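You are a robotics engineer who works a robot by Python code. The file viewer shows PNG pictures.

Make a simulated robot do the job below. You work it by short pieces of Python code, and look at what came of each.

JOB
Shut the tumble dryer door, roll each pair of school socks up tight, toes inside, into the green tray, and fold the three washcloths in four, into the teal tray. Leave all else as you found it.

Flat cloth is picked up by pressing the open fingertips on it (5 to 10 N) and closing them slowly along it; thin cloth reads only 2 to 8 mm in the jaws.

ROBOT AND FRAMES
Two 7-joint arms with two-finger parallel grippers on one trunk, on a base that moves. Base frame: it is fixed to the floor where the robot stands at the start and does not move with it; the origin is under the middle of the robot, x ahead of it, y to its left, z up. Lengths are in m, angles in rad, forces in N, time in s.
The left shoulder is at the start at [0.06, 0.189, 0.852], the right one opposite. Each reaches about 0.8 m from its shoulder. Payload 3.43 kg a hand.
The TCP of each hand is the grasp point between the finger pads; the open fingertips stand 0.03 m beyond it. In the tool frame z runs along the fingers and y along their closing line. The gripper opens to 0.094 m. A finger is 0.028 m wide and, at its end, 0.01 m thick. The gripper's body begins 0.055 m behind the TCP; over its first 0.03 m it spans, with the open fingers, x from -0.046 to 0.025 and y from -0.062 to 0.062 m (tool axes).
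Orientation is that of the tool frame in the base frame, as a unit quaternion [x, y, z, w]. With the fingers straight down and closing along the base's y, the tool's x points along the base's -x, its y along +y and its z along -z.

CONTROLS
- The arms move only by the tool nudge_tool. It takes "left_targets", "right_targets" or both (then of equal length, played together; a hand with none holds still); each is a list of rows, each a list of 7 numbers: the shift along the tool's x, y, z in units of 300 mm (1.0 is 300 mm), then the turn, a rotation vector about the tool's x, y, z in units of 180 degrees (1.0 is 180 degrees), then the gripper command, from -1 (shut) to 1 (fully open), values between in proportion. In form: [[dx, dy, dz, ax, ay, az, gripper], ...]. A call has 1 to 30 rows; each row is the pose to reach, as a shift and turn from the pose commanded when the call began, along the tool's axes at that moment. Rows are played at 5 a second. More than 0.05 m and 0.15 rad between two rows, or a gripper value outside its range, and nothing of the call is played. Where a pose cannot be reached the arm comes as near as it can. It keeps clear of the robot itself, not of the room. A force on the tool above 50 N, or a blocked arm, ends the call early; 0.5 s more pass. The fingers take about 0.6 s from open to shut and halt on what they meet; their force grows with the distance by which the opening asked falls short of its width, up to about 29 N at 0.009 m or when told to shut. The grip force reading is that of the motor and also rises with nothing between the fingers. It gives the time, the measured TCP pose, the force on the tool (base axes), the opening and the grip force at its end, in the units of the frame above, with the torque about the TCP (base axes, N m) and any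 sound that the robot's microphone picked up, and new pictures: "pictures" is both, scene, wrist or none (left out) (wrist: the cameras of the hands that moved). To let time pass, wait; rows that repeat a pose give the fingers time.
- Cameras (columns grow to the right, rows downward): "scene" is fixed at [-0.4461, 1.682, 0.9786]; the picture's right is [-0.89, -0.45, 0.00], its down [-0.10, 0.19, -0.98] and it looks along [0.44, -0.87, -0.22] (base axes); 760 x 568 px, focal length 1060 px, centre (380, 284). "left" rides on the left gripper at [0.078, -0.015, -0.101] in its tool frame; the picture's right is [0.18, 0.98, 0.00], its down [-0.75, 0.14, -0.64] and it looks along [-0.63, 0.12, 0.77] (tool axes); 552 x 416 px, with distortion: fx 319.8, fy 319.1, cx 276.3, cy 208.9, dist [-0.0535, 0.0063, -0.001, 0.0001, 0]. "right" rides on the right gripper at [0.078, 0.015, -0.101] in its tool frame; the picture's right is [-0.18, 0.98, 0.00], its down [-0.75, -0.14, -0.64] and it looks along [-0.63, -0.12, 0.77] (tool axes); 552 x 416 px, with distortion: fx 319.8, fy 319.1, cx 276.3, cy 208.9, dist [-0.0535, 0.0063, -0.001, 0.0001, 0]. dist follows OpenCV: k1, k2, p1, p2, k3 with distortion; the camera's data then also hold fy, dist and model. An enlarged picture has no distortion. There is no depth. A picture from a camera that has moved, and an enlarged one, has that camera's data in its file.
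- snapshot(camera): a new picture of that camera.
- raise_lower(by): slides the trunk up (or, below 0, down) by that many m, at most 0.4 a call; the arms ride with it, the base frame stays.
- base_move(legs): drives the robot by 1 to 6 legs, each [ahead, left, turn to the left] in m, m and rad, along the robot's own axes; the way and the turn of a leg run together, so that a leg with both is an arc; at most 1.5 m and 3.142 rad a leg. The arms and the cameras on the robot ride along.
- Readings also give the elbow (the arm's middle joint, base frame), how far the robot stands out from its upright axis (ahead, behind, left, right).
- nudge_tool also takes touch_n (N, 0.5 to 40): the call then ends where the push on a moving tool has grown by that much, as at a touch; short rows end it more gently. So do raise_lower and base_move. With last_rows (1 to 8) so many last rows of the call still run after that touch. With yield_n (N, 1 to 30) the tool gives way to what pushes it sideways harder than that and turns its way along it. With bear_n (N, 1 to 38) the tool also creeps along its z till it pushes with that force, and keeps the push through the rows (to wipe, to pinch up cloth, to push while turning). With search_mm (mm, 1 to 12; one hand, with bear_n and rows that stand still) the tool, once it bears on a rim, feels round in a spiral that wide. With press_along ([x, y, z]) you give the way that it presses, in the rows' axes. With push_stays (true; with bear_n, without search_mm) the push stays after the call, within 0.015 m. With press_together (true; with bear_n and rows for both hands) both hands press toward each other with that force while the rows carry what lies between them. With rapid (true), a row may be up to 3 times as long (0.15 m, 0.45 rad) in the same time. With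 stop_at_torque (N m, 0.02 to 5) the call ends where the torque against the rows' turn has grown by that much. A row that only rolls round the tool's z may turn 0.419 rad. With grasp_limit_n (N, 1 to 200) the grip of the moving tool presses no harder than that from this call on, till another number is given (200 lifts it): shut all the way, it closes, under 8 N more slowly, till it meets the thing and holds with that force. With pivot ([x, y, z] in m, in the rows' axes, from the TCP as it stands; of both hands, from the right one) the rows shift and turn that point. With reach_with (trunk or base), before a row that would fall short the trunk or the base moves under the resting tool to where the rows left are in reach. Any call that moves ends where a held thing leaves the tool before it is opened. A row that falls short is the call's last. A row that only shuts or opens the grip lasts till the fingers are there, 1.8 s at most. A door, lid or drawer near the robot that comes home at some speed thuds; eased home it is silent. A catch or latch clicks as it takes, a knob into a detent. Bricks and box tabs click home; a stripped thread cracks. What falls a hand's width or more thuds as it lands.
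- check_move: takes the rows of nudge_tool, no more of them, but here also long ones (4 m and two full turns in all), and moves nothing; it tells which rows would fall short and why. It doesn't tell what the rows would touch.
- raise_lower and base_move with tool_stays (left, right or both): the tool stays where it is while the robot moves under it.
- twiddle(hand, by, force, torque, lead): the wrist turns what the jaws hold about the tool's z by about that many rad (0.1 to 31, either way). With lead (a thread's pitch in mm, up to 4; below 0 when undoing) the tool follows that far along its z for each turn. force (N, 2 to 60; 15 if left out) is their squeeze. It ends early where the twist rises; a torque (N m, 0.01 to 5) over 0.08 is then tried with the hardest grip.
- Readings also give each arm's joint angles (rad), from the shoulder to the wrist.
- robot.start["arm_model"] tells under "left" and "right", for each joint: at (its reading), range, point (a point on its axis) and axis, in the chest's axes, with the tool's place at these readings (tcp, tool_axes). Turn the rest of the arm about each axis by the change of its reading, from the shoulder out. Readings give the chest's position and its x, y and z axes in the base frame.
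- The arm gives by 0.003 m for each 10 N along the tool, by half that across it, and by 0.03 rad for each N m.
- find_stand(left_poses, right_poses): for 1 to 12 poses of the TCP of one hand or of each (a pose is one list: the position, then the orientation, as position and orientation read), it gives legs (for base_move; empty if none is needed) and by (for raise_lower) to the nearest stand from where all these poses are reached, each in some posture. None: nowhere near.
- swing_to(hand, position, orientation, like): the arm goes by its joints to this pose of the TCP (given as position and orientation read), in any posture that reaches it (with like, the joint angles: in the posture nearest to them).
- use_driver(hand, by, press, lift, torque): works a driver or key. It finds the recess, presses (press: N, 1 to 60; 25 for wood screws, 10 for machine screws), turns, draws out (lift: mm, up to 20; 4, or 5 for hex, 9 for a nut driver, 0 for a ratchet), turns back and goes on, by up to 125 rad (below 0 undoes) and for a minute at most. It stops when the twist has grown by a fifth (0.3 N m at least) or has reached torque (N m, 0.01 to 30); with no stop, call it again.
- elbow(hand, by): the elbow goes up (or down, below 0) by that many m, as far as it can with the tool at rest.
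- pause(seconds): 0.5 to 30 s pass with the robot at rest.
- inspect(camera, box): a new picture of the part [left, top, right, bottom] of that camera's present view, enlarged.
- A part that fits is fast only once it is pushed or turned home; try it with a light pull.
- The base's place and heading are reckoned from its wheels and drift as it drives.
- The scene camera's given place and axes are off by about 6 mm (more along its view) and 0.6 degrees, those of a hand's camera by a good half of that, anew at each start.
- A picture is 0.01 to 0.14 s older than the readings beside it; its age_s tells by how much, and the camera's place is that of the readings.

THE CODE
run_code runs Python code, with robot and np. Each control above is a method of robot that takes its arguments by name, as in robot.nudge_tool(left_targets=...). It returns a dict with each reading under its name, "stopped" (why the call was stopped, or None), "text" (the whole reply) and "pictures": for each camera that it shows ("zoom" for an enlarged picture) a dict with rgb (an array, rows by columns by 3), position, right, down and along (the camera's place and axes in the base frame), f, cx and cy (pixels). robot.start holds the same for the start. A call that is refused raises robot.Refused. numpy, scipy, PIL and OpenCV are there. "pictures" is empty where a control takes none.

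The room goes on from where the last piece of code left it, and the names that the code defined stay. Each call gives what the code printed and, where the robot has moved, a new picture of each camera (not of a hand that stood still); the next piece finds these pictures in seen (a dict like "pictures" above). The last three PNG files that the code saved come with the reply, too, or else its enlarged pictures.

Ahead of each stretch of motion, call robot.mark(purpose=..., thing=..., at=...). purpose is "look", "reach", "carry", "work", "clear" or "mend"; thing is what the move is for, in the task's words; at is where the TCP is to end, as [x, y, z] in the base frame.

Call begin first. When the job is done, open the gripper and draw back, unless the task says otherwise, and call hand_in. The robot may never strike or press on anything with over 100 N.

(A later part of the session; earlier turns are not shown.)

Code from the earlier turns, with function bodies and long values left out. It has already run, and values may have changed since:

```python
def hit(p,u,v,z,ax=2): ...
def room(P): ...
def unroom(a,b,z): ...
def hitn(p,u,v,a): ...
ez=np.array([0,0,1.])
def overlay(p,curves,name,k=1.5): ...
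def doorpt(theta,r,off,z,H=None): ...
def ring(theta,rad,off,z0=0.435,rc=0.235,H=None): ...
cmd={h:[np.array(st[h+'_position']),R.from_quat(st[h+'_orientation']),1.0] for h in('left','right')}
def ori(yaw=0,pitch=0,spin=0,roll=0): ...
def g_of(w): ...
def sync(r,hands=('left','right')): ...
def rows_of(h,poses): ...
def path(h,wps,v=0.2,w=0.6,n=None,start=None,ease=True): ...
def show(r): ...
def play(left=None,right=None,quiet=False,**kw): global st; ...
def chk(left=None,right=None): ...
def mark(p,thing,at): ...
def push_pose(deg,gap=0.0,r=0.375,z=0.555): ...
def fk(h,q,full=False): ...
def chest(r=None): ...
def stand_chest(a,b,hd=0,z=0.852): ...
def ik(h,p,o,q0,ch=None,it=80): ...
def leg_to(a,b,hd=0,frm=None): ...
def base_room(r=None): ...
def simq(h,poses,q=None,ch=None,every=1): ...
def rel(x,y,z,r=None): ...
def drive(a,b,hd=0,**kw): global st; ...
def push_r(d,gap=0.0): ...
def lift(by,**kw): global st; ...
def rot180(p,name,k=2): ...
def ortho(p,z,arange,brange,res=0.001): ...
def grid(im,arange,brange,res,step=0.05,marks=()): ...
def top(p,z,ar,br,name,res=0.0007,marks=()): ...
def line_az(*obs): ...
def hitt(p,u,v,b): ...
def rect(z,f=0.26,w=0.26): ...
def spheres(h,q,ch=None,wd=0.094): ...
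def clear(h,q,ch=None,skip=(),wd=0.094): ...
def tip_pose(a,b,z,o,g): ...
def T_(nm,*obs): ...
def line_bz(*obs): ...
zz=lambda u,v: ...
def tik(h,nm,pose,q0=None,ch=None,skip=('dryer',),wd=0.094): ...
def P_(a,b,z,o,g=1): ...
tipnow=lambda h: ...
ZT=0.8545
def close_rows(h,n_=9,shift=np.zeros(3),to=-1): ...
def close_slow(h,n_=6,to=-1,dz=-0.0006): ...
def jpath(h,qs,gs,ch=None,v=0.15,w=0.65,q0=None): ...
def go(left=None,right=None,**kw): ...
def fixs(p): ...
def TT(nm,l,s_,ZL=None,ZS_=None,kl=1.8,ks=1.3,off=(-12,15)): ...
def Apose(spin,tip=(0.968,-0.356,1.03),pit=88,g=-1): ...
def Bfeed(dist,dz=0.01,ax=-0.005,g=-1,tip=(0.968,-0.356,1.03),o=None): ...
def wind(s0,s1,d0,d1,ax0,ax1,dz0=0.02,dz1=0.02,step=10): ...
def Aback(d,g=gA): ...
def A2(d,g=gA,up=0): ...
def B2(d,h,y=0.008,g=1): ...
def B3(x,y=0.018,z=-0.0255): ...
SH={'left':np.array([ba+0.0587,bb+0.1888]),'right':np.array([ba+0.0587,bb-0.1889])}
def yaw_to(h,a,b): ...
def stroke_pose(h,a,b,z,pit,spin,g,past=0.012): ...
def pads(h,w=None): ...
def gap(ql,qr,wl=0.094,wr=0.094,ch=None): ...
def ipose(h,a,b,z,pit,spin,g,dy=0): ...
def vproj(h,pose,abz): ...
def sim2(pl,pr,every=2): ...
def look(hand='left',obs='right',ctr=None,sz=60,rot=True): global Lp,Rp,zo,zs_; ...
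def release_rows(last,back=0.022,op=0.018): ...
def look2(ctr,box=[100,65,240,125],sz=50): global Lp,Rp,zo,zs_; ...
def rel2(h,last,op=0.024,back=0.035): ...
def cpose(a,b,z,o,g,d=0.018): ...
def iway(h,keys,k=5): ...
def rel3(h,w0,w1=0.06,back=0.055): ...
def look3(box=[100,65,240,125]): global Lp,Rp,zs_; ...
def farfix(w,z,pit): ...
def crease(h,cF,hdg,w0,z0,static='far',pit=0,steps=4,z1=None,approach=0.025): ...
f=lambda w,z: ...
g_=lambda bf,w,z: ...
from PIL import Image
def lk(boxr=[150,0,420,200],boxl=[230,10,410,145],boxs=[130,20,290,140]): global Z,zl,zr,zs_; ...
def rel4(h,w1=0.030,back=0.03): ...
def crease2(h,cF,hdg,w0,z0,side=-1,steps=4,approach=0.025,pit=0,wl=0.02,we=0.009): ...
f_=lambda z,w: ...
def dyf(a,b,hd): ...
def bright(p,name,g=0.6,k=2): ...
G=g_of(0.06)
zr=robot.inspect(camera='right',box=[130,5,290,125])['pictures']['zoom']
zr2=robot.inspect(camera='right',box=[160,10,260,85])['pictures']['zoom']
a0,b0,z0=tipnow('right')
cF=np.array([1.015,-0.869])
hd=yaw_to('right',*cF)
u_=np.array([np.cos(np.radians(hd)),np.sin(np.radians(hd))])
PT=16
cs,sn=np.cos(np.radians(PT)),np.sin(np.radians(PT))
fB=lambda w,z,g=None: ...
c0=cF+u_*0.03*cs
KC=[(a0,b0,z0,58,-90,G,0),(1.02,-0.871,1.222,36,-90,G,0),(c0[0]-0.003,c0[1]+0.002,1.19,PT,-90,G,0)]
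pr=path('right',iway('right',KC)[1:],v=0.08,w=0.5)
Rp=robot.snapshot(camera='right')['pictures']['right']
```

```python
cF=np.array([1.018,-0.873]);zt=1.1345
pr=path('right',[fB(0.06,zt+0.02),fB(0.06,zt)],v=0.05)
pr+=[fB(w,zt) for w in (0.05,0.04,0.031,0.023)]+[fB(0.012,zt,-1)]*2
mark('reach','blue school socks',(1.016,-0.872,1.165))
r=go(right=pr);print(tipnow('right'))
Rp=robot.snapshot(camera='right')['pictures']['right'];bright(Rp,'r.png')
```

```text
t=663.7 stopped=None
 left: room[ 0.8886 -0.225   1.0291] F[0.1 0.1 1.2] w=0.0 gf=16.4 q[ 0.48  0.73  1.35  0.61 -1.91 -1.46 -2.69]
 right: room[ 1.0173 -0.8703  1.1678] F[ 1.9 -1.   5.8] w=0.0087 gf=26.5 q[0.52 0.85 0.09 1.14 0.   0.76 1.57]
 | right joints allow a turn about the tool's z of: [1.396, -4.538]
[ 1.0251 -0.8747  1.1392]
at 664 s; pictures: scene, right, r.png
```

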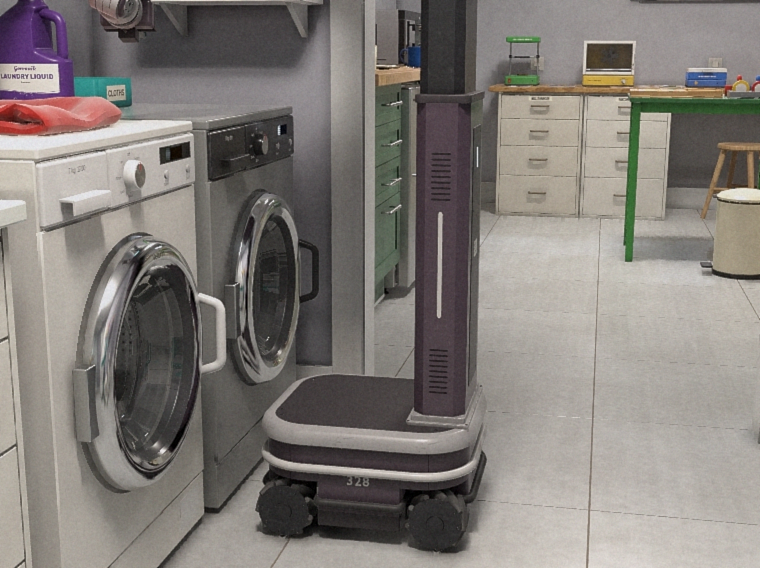

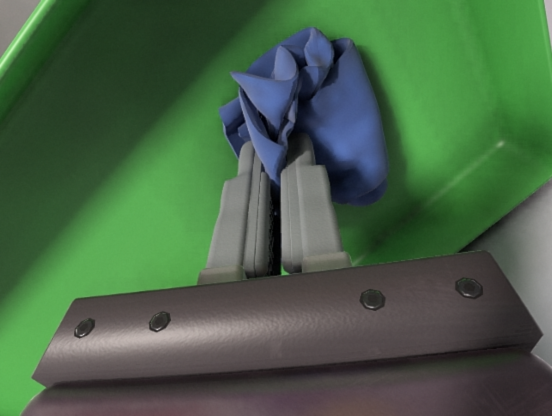

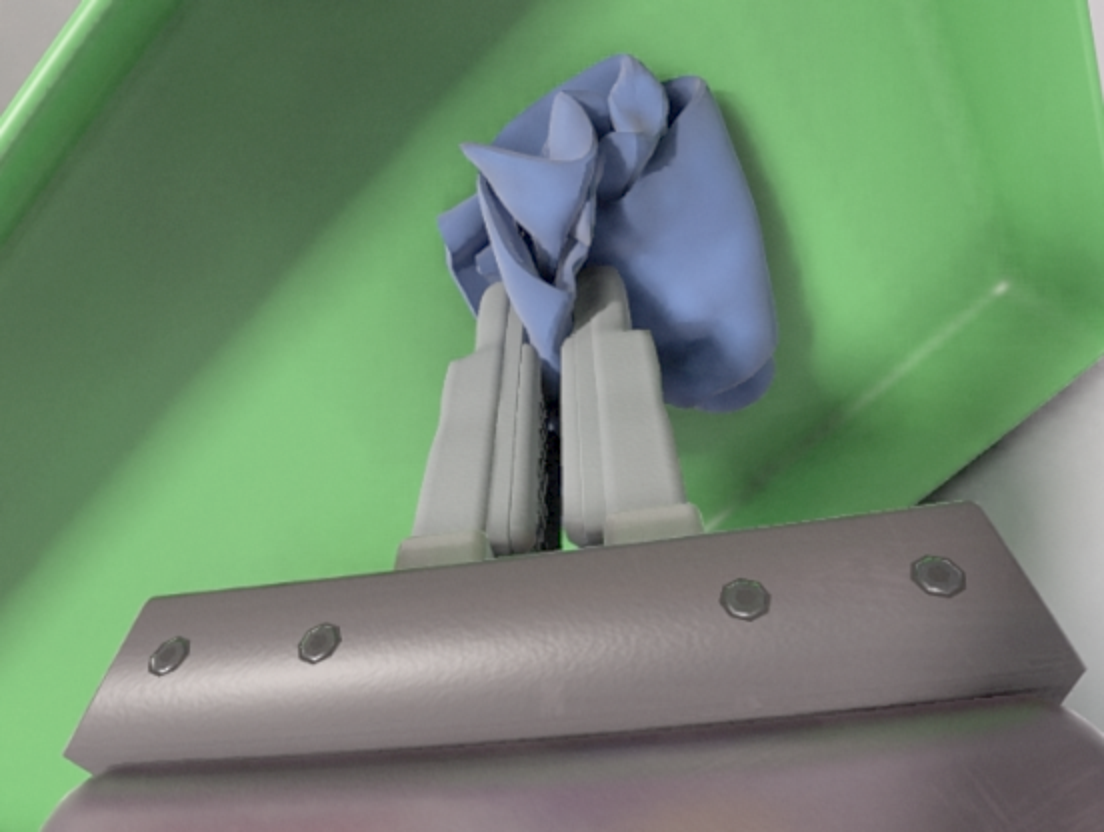

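```python
a0,b0,z0=tipnow('right')
KC=[(a0,b0,z0,PT,-90,-1,0),(1.018,-0.87,1.20,28,-90,-1,0),(0.995,-0.857,1.27,40,-90,-1,0),(0.975,-0.84,1.325,45,-90,-1,0)]
pr=path('right',iway('right',KC)[1:],v=0.1,w=0.5)
sim2([tuple(cmd['left'])]*len(pr),pr,3)
mark('carry','blue school socks',(0.95,-0.60,0.92))
r=go(right=pr)
Rp=robot.snapshot(camera='right')['pictures']['right'];bright(Rp,'r.png')
```

```text
0 [ 0.47  0.74  1.33  0.6  -1.92 -1.47 -2.69] 0.0 [0.52 0.84 0.08 1.15 0.   0.76 1.57] 0.0 (0.258, 'up1', 'up1') {} {'shelf': (-0.014, 'fing'), 'wall': (0.015, 'body')}
3 [ 0.47  0.74  1.33  0.6  -1.92 -1.47 -2.69] 0.0 [0.52 0.63 0.14 1.34 0.   0.56 1.57] 0.0 (0.258, 'up1', 'up1') {} {'shelf': (0.003, 'fing'), 'wall': (0.027, 'body')}
6 [ 0.47  0.74  1.33  0.6  -1.92 -1.47 -2.69] 0.0 [0.52 0.38 0.19 1.57 0.01 0.34 1.56] 0.0 (0.258, 'up1', 'up1') {} {'wall': (0.047, 'body')}
9 [ 0.47  0.74  1.33  0.6  -1.92 -1.47 -2.69] 0.0 [0.51 0.22 0.19 1.69 0.01 0.28 1.56] 0.0 (0.258, 'up1', 'up1') {} {}
11 [ 0.47  0.74  1.33  0.6  -1.92 -1.47 -2.69] 0.0 [0.51 0.16 0.18 1.72 0.01 0.29 1.56] 0.0 (0.258, 'up1', 'up1') {} {}
t=666.6 stopped=None
 left: room[ 0.8888 -0.2248  1.0291] F[0.2 0.  1.1] w=0.0 gf=16.2 q[ 0.48  0.73  1.34  0.61 -1.91 -1.46 -2.69]
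 right: room[ 0.9551 -0.8264  1.345 ] F[-1.3 -0.6 -0.6] w=0.0081 gf=24.9 q[ 0.5   0.14  0.2   1.74 -0.01  0.27  1.59]
 | right joints allow a turn about the tool's z of: [1.396, -4.538]
at 668 s; pictures: scene, right, r.png
```

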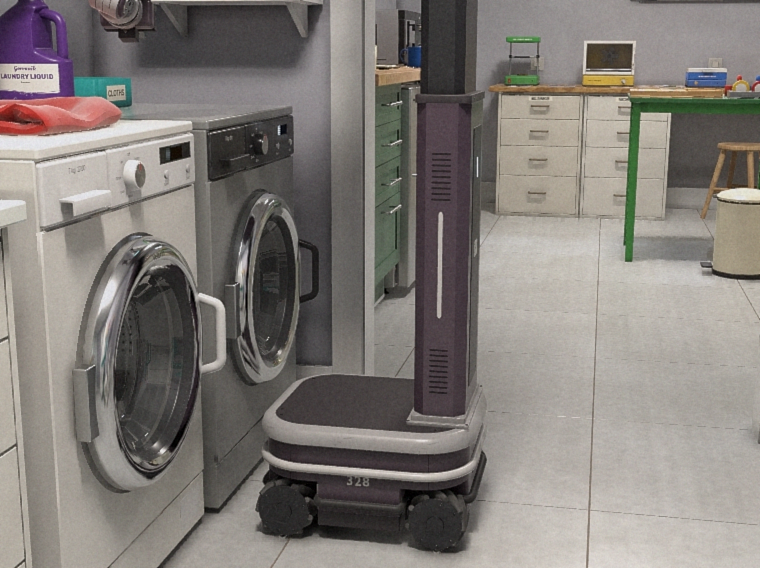

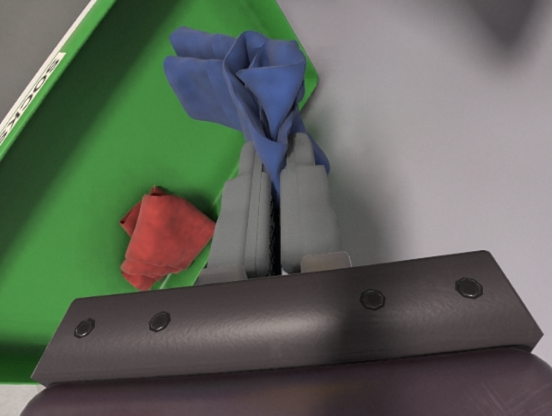

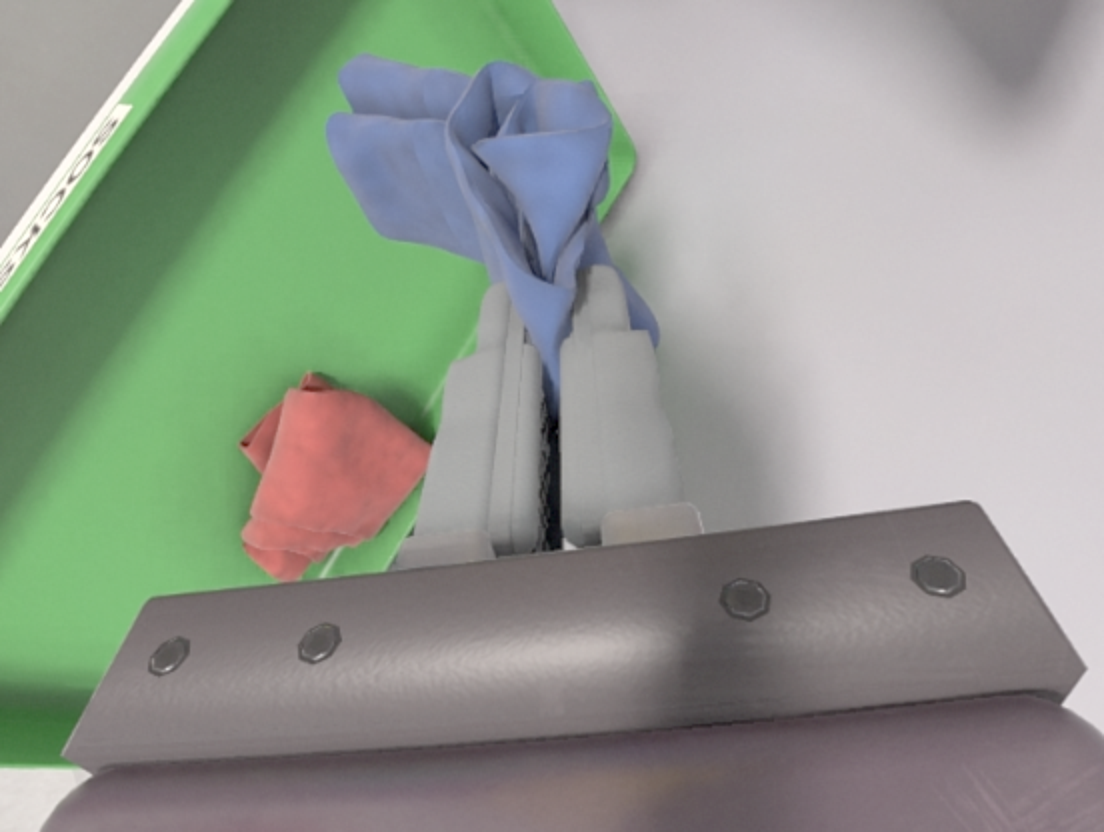

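```python
KC=[(0.975,-0.84,1.325,45,-90,-1,0),(0.95,-0.715,1.32,42,-90,-1,0),(0.905,-0.615,1.22,30,-90,-1,0),(0.865,-0.59,1.03,18,-90,-1,0)]
pr=path('right',iway('right',KC)[1:],v=0.15,w=0.5)
sim2([tuple(cmd['left'])]*len(pr),pr,3)
r=go(right=pr)
lk(boxr=[100,0,450,260],boxl=[200,0,430,170],boxs=[140,0,300,120])
```

```text
0 [ 0.47  0.74  1.33  0.6  -1.92 -1.47 -2.69] 0.0 [0.48 0.12 0.2  1.75 0.01 0.28 1.56] 0.0 (0.258, 'up1', 'up1') {} {}
3 [ 0.47  0.74  1.33  0.6  -1.92 -1.47 -2.69] 0.0 [0.37 0.01 0.22 1.87 0.01 0.28 1.56] 0.0 (0.258, 'up1', 'up1') {} {}
6 [ 0.47  0.74  1.33  0.6  -1.92 -1.47 -2.69] 0.0 [ 0.22 -0.08  0.24  2.    0.    0.31  1.57] 0.0 (0.258, 'up1', 'up1') {} {}
9 [ 0.47  0.74  1.33  0.6  -1.92 -1.47 -2.69] 0.0 [ 0.09 -0.06  0.33  2.1   0.    0.24  1.57] 0.0 (0.258, 'up1', 'up1') {} {}
12 [ 0.47  0.74  1.33  0.6  -1.92 -1.47 -2.69] 0.0 [0.04 0.08 0.45 2.12 0.   0.08 1.57] 0.0 (0.258, 'up1', 'up1') {} {}
15 [ 0.47  0.74  1.33  0.6  -1.92 -1.47 -2.69] 0.0 [ 0.02  0.23  0.55  2.07  0.   -0.06  1.57] 0.0 (0.258, 'up1', 'up1') {} {}
17 [ 0.47  0.74  1.33  0.6  -1.92 -1.47 -2.69] 0.0 [ 0.02  0.33  0.6   2.03 -0.   -0.13  1.57] 0.0 (0.258, 'up1', 'up1') {} {}
t=671.7 stopped=None
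 left: room[ 0.8888 -0.2245  1.029 ] F[0.2 0.  1. ] w=0.0 gf=16.8 q[ 0.48  0.73  1.35  0.61 -1.91 -1.46 -2.69]
 right: room[ 0.8587 -0.5885  1.0539] F[-0.9 -0.3 -0.1] w=0.0078 gf=23.6 q[ 0.01 -0.01  1.13  1.67 -0.28  0.02  1.86]
 | right joints allow a turn about the tool's z of: [1.396, -6.283]
at 673 s; pictures: scene, right, zr.png, zl.png, z.png
```

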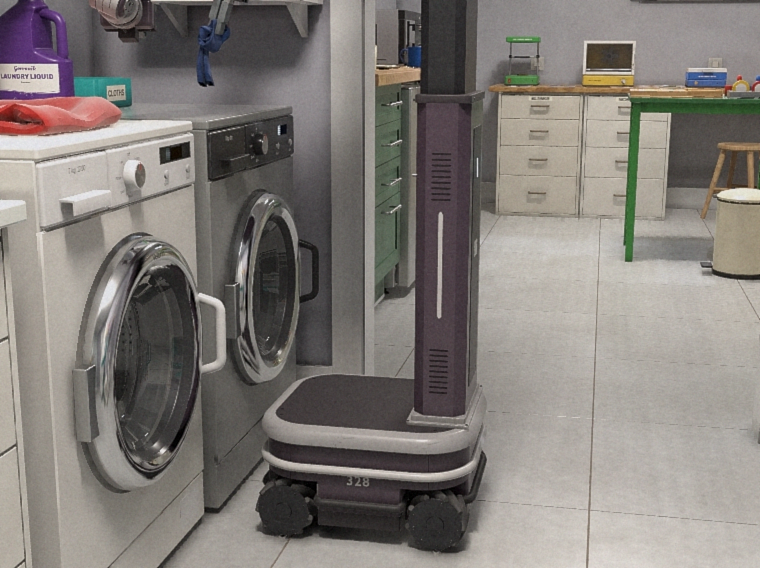

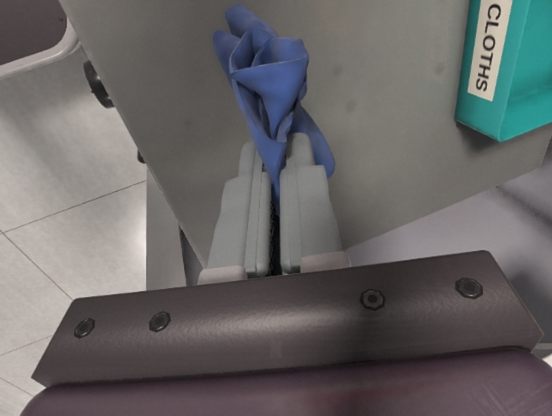

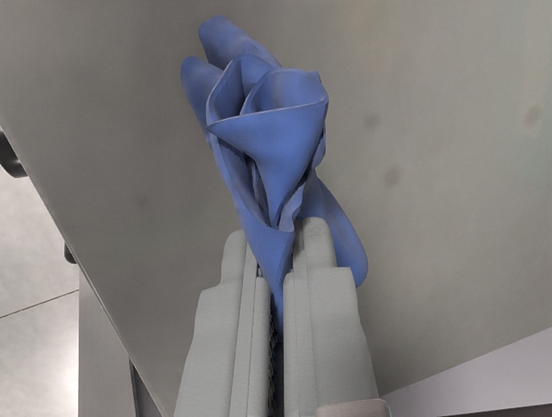

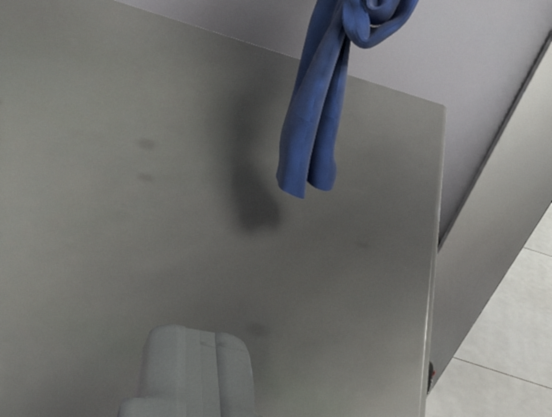

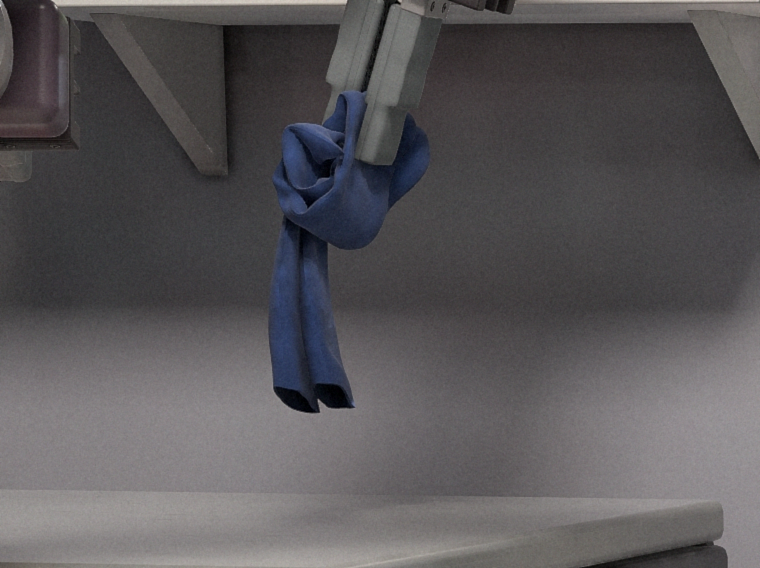

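```python
KC=[(0.865,-0.59,1.03,18,-90,-1,0),(0.862,-0.593,0.98,12,-90,-1,0),(0.895,-0.598,0.938,6,-90,-1,0),(0.965,-0.605,0.895,0,-90,-1,0)]
pr=path('right',iway('right',KC)[1:],v=0.09,w=0.5)
r=go(right=pr)
lk(boxr=[100,0,450,260],boxl=[180,10,410,180],boxs=[130,50,280,130])
```

```text
t=675.6 stopped=None
 left: room[ 0.8889 -0.2246  1.029 ] F[0.4 0.1 1. ] w=0.0 gf=16.3 q[ 0.48  0.72  1.35  0.61 -1.91 -1.46 -2.69]
 right: room[ 0.9696 -0.6045  0.9221] F[-0.3  0.4  0.7] w=0.0078 gf=23.7 q[ 0.05  0.99  0.61  1.02 -0.01  0.52  1.58]
 | right joints allow a turn about the tool's z of: [1.396, -4.538]
at 676 s; pictures: scene, right, zr.png, zl.png, z.png
```

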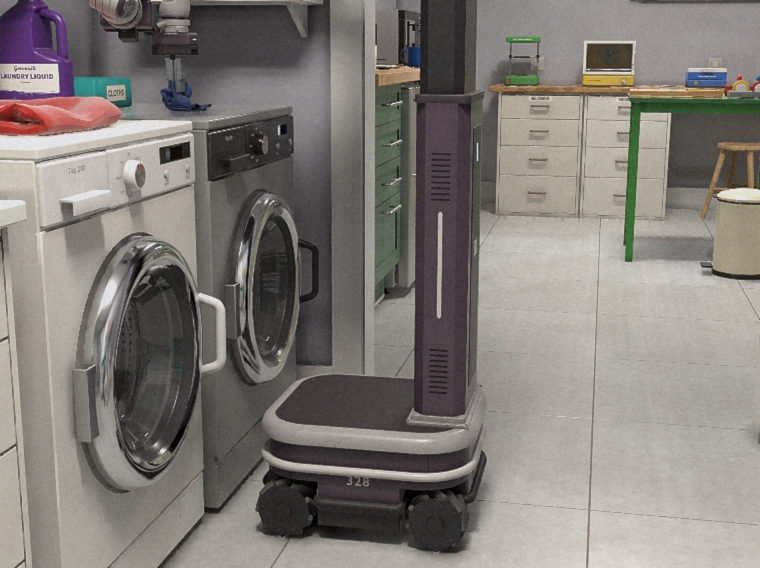

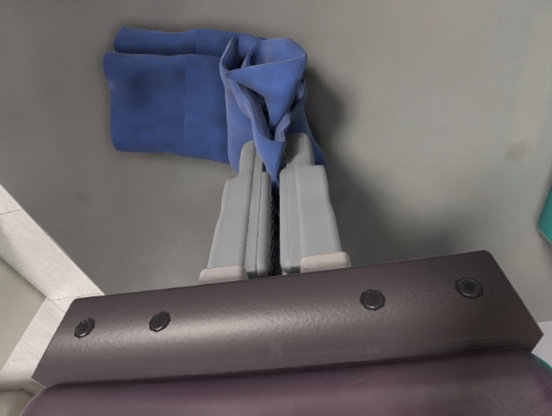

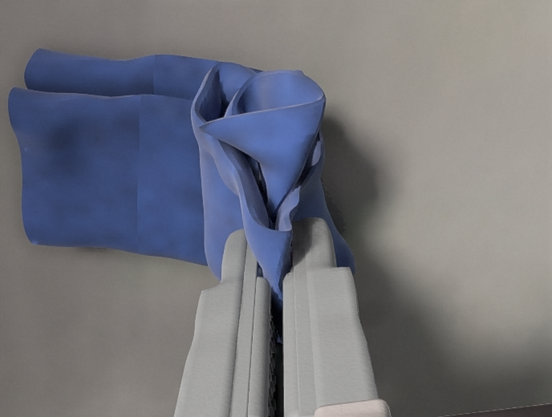

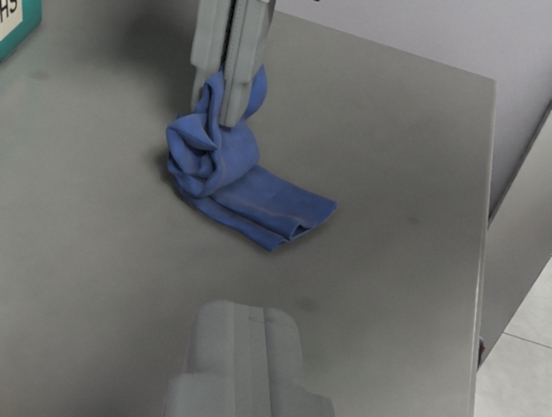

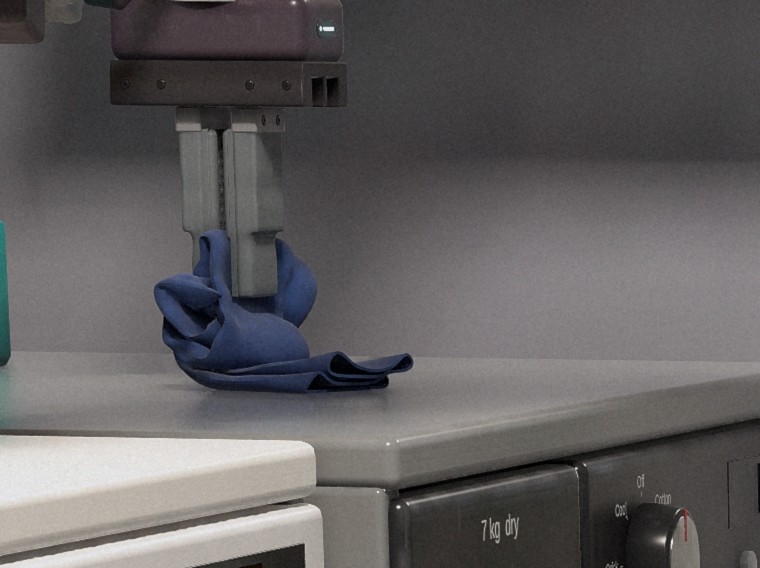

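```python
a0,b0,z0=tipnow('right');G=g_of(0.044)
pr=[ipose('right',a0+0.006,b0,z0,0,-90,g_of(0.02)),ipose('right',a0+0.014,b0,z0+0.002,0,-90,g_of(0.036))]
KC=[(a0+0.014,b0,z0+0.002,0,-90,g_of(0.036),0),(a0+0.012,b0,z0+0.04,0,-94,G,0),(0.95,-0.585,0.945,0,-104,G,0),(0.918,-0.567,0.915,0,-114,G,0)]
pr+=path('right',iway('right',KC)[1:],v=0.1,w=0.5,start=pr[-1])
mark('reach','blue school socks',(0.918,-0.567,0.885))
r=go(right=pr)
Rp=robot.snapshot(camera='right')['pictures']['right']
top(Rp,ZT+0.005,(0.85,1.05),(-0.68,-0.50),'tr.png',0.0003)
zl=robot.inspect(camera='left',box=[180,10,410,180])['pictures']['zoom'];Image.fromarray(zl['rgb']).save('zl.png')
```

```text
t=678.0 stopped=None
 left: room[ 0.8887 -0.2243  1.029 ] F[0.3 0.2 1. ] w=0.0 gf=16.7 q[ 0.48  0.72  1.35  0.61 -1.91 -1.46 -2.69]
 right: room[ 0.9217 -0.5658  0.9409] F[-0.3 -0.3  0.7] w=0.0447 gf=0.1 q[-0.04  0.78  0.73  1.23 -0.03  0.38  2.02]
 | right joints allow a turn about the tool's z of: [0.873, -4.887]
at 678 s; pictures: scene, right, tr.png, zl.png
```

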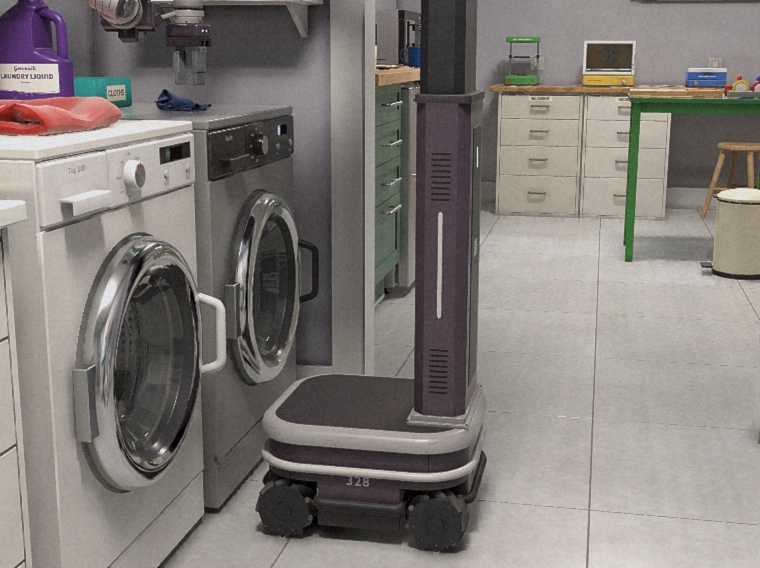

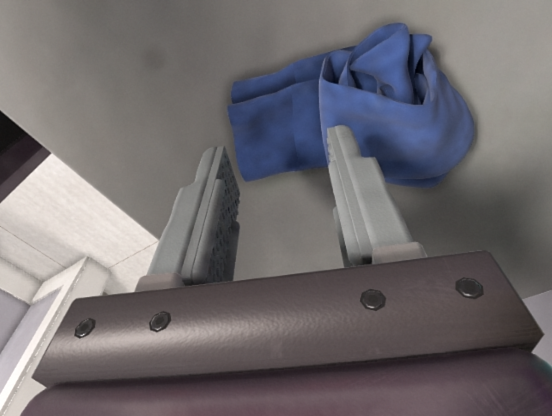

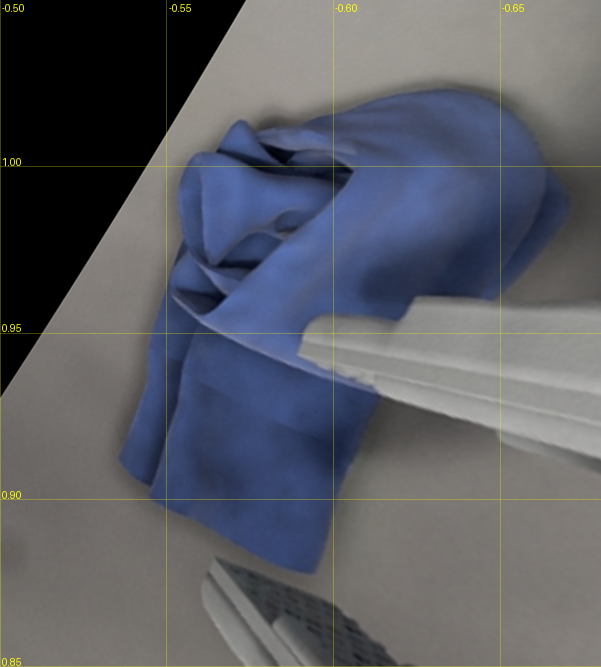

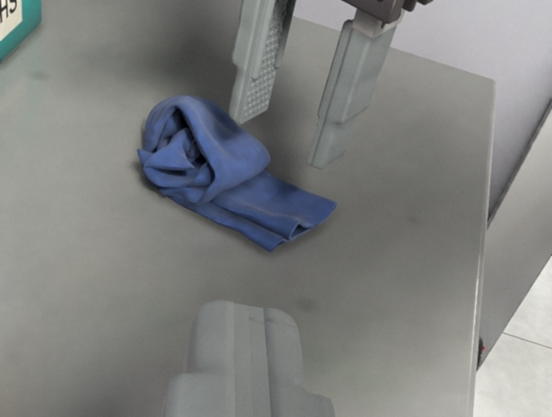

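```python
def pinch(h,c,sp,w0,press=5.5,zt=ZT,wl=0.015,z_hi=0.035,pit=0,dz=-0.0006,nst=None):
    G=g_of(w0)
    pr=path(h,[ipose(h,*c,zt+z_hi,pit,sp,G),ipose(h,*c,zt+0.012,pit,sp,G)],v=0.09)
    r=go(**{h:pr},quiet=True)
    if r is None: return
    r=play(**{h:[ipose(h,*c,z_,pit,sp,G) for z_ in np.arange(zt+0.010,zt-0.008,-0.002)]},touch_n=press,quiet=True)
    print('touch',tipnow(h),r[h+'_force'],bool(r['stopped']))
    p_,o_,_=cmd[h];nst=nst or max(2,int(round((w0-wl)/0.0065)))
    pr=[(p_+ez*dz*(i+1)/nst,o_,g_of(w)) for i,w in enumerate(np.linspace(w0,wl,nst+1)[1:])]
    pr+=[(pr[-1][0]+ez*0.0003,o_,-1)]*2
    return play(**{h:pr})
cC=(0.919,-0.577);sp=-90-22-yaw_to('right',*cC)
mark('reach','blue school socks',(cC[0],cC[1],ZT+0.03))
r=pinch('right',cC,sp,0.034)
lk(boxr=[130,0,400,200],boxl=[220,30,360,135],boxs=[150,70,230,125])
```

```text
touch [ 0.9243 -0.5763  0.8621] [-1.2, -0.1, 4.1] True
t=682.8 stopped=None
 left: room[ 0.8887 -0.2244  1.0291] F[0.4 0.2 1.1] w=0.0 gf=16.8 q[ 0.48  0.72  1.35  0.61 -1.91 -1.46 -2.69]
 right: room[ 0.9234 -0.5764  0.8901] F[-0.1 -0.1  0.9] w=0.0 gf=22.3 q[-0.02  0.95  0.72  1.12 -0.02  0.34  2.  ]
 | right joints allow a turn about the tool's z of: [0.873, -4.887]
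at 683 s; pictures: scene, right, zr.png, zl.png, z.png
```

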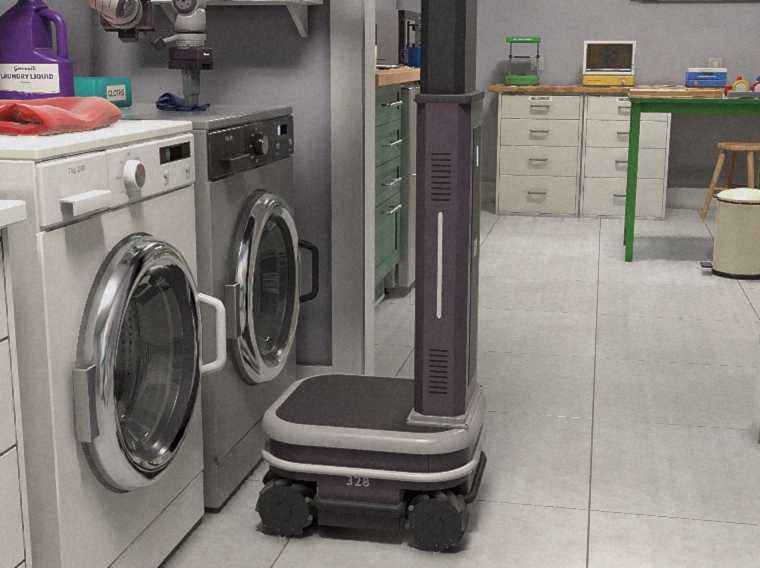

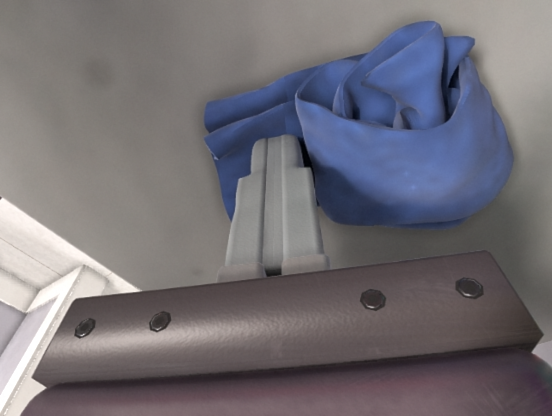

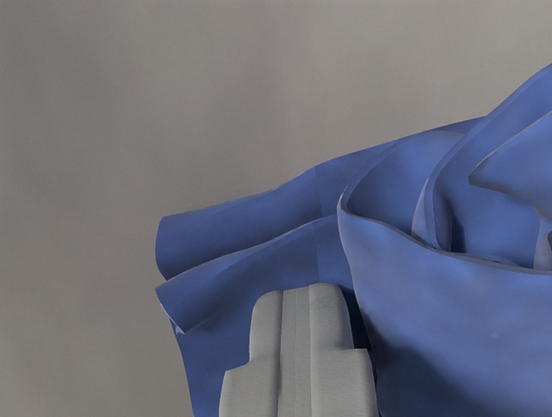

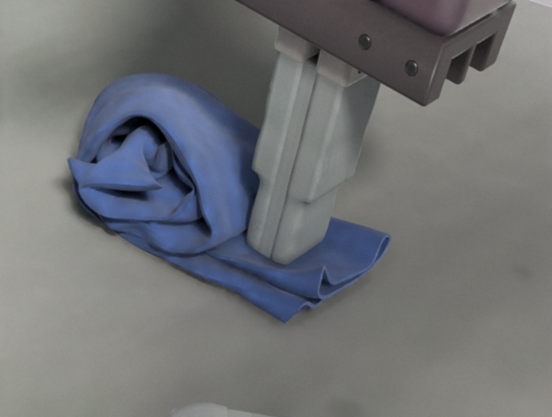

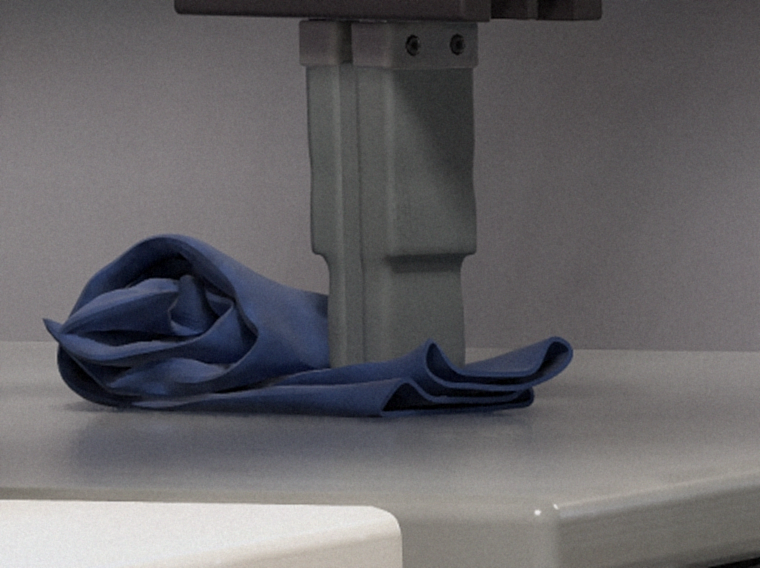

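```python
Rp=robot.snapshot(camera='right')['pictures']['right'];Lp=robot.snapshot(camera='left')['pictures']['left']
print(tipnow('right'),room(cmd['right'][0]))
for nm,uv in dict(lowL=(206,104),upL=(205,140),upR=(229,215)).items(): print(nm,room(hit(Rp,*uv,ZT+0.006)))
for nm,uv in dict(lowL=(286,322),upR=(390,236)).items(): print(nm,room(hit(zl,*uv,ZT+0.006)))
top(Rp,ZT+0.005,(0.85,1.05),(-0.68,-0.50),'tr.png',0.0003)
```

```text
[ 0.9238 -0.5765  0.8601] [ 0.9238 -0.576   0.8918]
lowL [ 0.9129 -0.5361  0.8605]
upL [ 0.9015 -0.5486  0.8605]
upR [ 0.8827 -0.5899  0.8605]
lowL [ 0.9103 -0.5178  0.8605]
upR [ 0.8845 -0.591   0.8605]
at 683 s; pictures: tr.png
```

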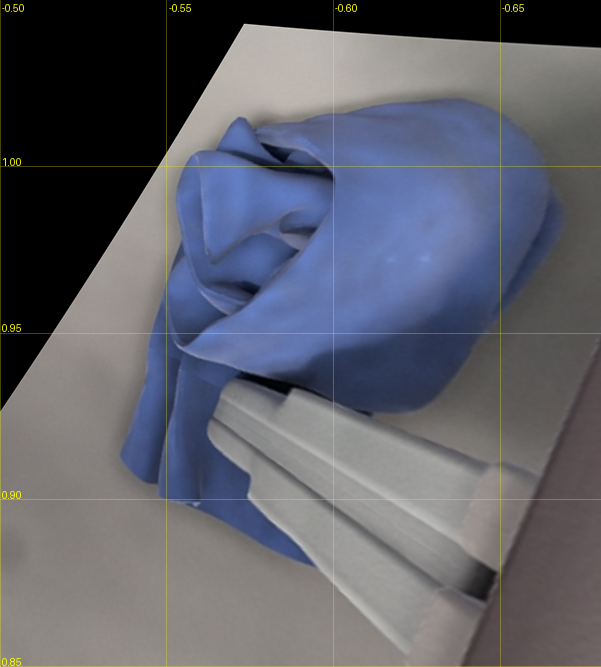

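```python
hd=-22;u_=np.array([np.cos(np.radians(hd)),np.sin(np.radians(hd))]);cF=np.array([0.9238,-0.5765])-u_*0.002
def fN(w,z,pit,g=None):
    c_=cF+u_*w/2*np.cos(np.radians(pit))
    return tip_pose(*c_,z+w/2*np.sin(np.radians(pit)),ori(yaw_to('right',*c_),pit,-90+hd-yaw_to('right',*c_)),g_of(w) if g is None else g)
zn=ZT+0.0028
pr=[fN(0,zn+0.001,3,-1),fN(0,zn,6,-1),fN(0.014,zn,6),fN(0.024,zn,6),fN(0.034,zn,6),fN(0.042,zn,6),fN(0.042,zn-0.0005,3),fN(0.042,zn-0.0012,0),fN(0.042,zn-0.0012,0)]
mark('mend','blue school socks',(0.94,-0.583,ZT+0.03))
r=go(right=pr);print(tipnow('right'))
lk(boxr=[130,0,400,200],boxl=[200,30,360,150],boxs=[140,70,220,125])
```

```text
t=684.8 stopped=None
 left: room[ 0.8881 -0.2244  1.0293] F[0.3 0.1 1.1] w=0.0 gf=16.7 q[ 0.48  0.73  1.35  0.61 -1.91 -1.46 -2.69]
 right: room[ 0.9407 -0.5839  0.8868] F[-0.7 -0.3  6.6] w=0.0414 gf=0.0 q[0.   1.03 0.65 1.04 0.01 0.42 1.95]
 | right joints allow a turn about the tool's z of: [1.047, -4.887]
[ 0.9407 -0.5838  0.8568]
at 685 s; pictures: scene, right, zr.png, zl.png, z.png
```

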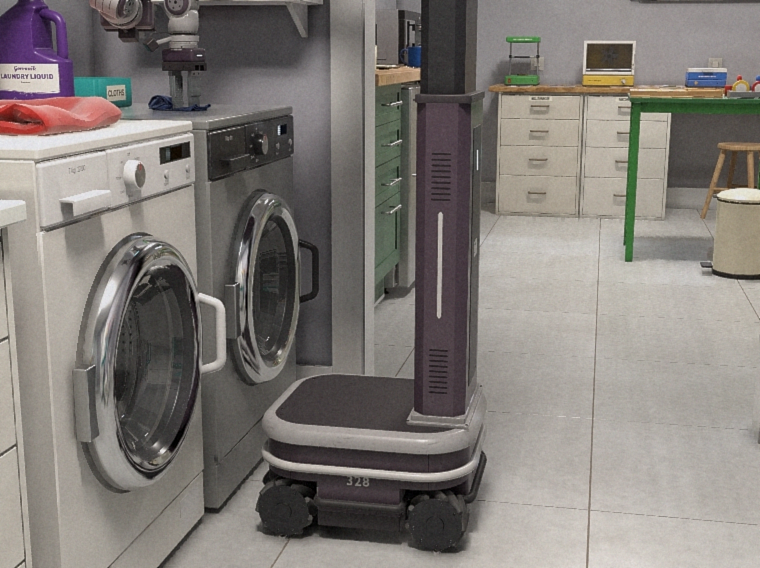

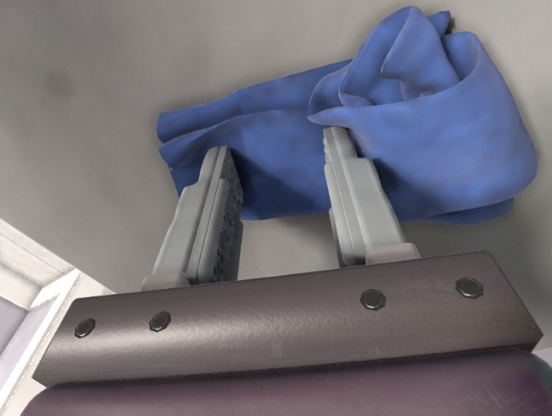

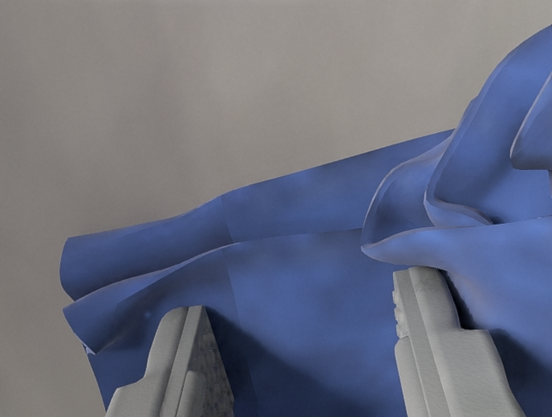

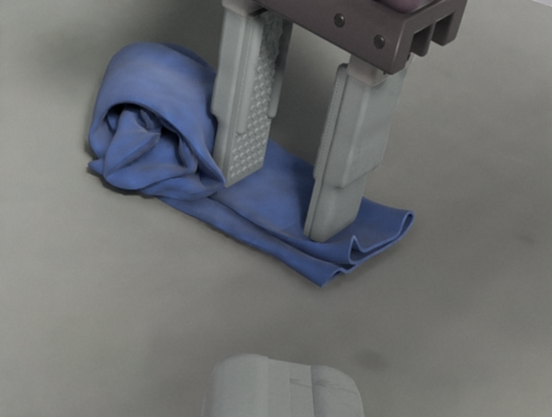

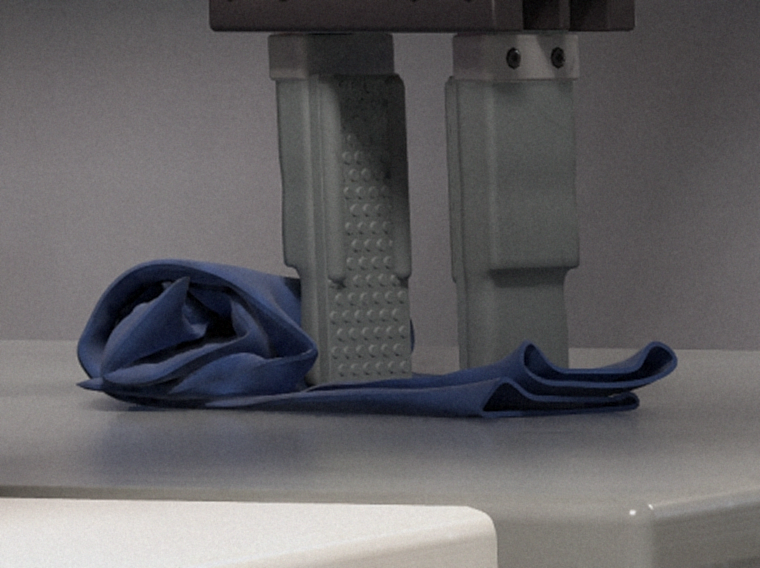

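```python
p_,o_,_=cmd['right']
pr=[(p_-ez*0.0004,o_,g_of(w)) for w in (0.035,0.028,0.021,0.015)]+[(p_,o_,-1)]*2
mark('reach','blue school socks',(0.94,-0.583,ZT+0.03))
r=play(right=pr)
lk(boxr=[130,0,400,200],boxl=[200,30,360,150],boxs=[140,70,220,125])
```

```text
t=691.9 stopped=None
 left: room[ 0.8884 -0.2241  1.0291] F[ 0.2 -0.1  1.2] w=0.0 gf=16.2 q[ 0.48  0.73  1.35  0.61 -1.91 -1.46 -2.69]
 right: room[ 0.9413 -0.5837  0.8864] F[-0.8  0.4  6. ] w=0.0078 gf=7.4 q[0.01 1.03 0.65 1.04 0.01 0.42 1.94]
 | right joints allow a turn about the tool's z of: [1.047, -4.887]
at 692 s; pictures: scene, right, zr.png, zl.png, z.png
```

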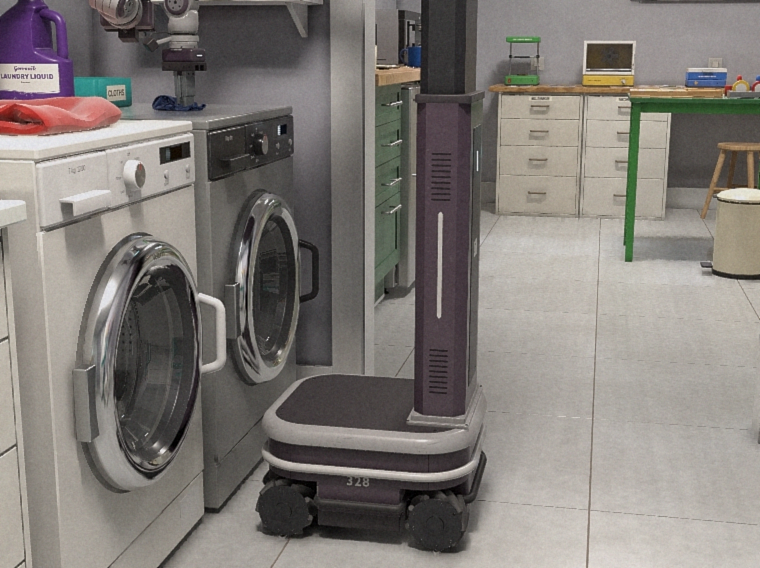

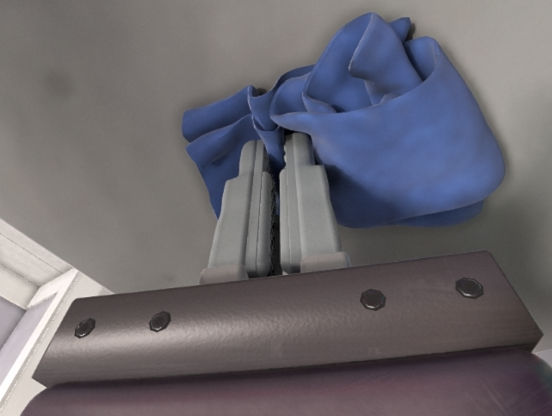

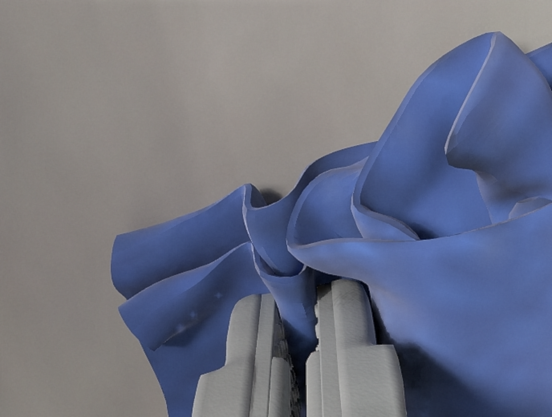

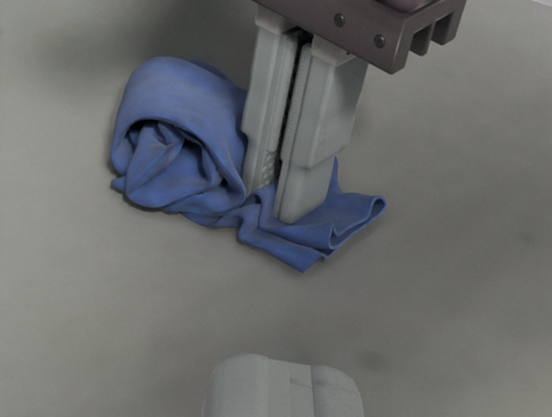

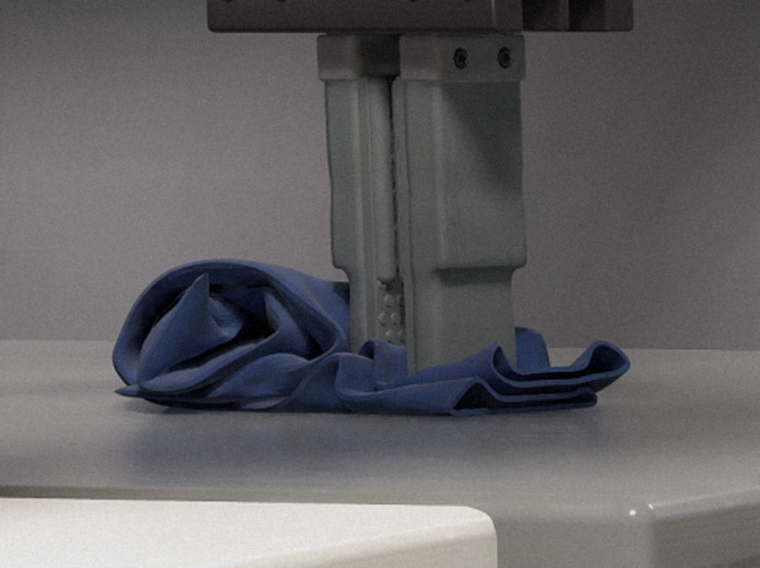

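```python
p_,o_,_=cmd['right']
r=play(right=[(p_+ez*0.0005,o_,-1)],grasp_limit_n=24)
a0,b0,z0=tipnow('right');sp=-90-22-yaw_to('right',a0,b0)
KC=[(a0,b0,z0,0,sp,-1,0),(0.94,-0.583,0.93,0,sp,-1,0),(0.91,-0.583,1.04,0,-108,-1,0),(0.85,-0.585,1.125,2,-100,-1,0),(0.82,-0.585,1.135,2,-95,-1,0)]
pr=path('right',iway('right',KC)[1:],v=0.11,w=0.5)
mark('work','blue school socks',(0.82,-0.585,1.165))
r=go(right=pr)
lk(boxr=[150,0,420,200],boxl=[250,0,450,150],boxs=[150,0,320,130])
```

```text
t=692.8 stopped=None
 left: room[ 0.8886 -0.2241  1.0291] F[ 0.2 -0.1  1.2] w=0.0 gf=16.8 q[ 0.48  0.73  1.35  0.61 -1.91 -1.46 -2.69]
 right: room[ 0.9412 -0.5839  0.8865] F[-0.1  0.7  5.4] w=0.006 gf=26.9 q[0.01 1.02 0.66 1.04 0.01 0.42 1.94]
 | right joints allow a turn about the tool's z of: [1.047, -4.887]
t=697.0 stopped=None
 left: room[ 0.8889 -0.2248  1.029 ] F[0.2 0.  1.2] w=0.0 gf=16.6 q[ 0.48  0.73  1.34  0.61 -1.91 -1.46 -2.69]
 right: room[ 0.8197 -0.5864  1.1634] F[-0.2 -0.2  0.2] w=0.006 gf=26.8 q[ 0.02 -0.06  0.68  1.87  0.01  0.62  1.65]
 | right joints allow a turn about the tool's z of: [1.222, -4.538]
at 699 s; pictures: scene, right, zr.png, zl.png, z.png
```

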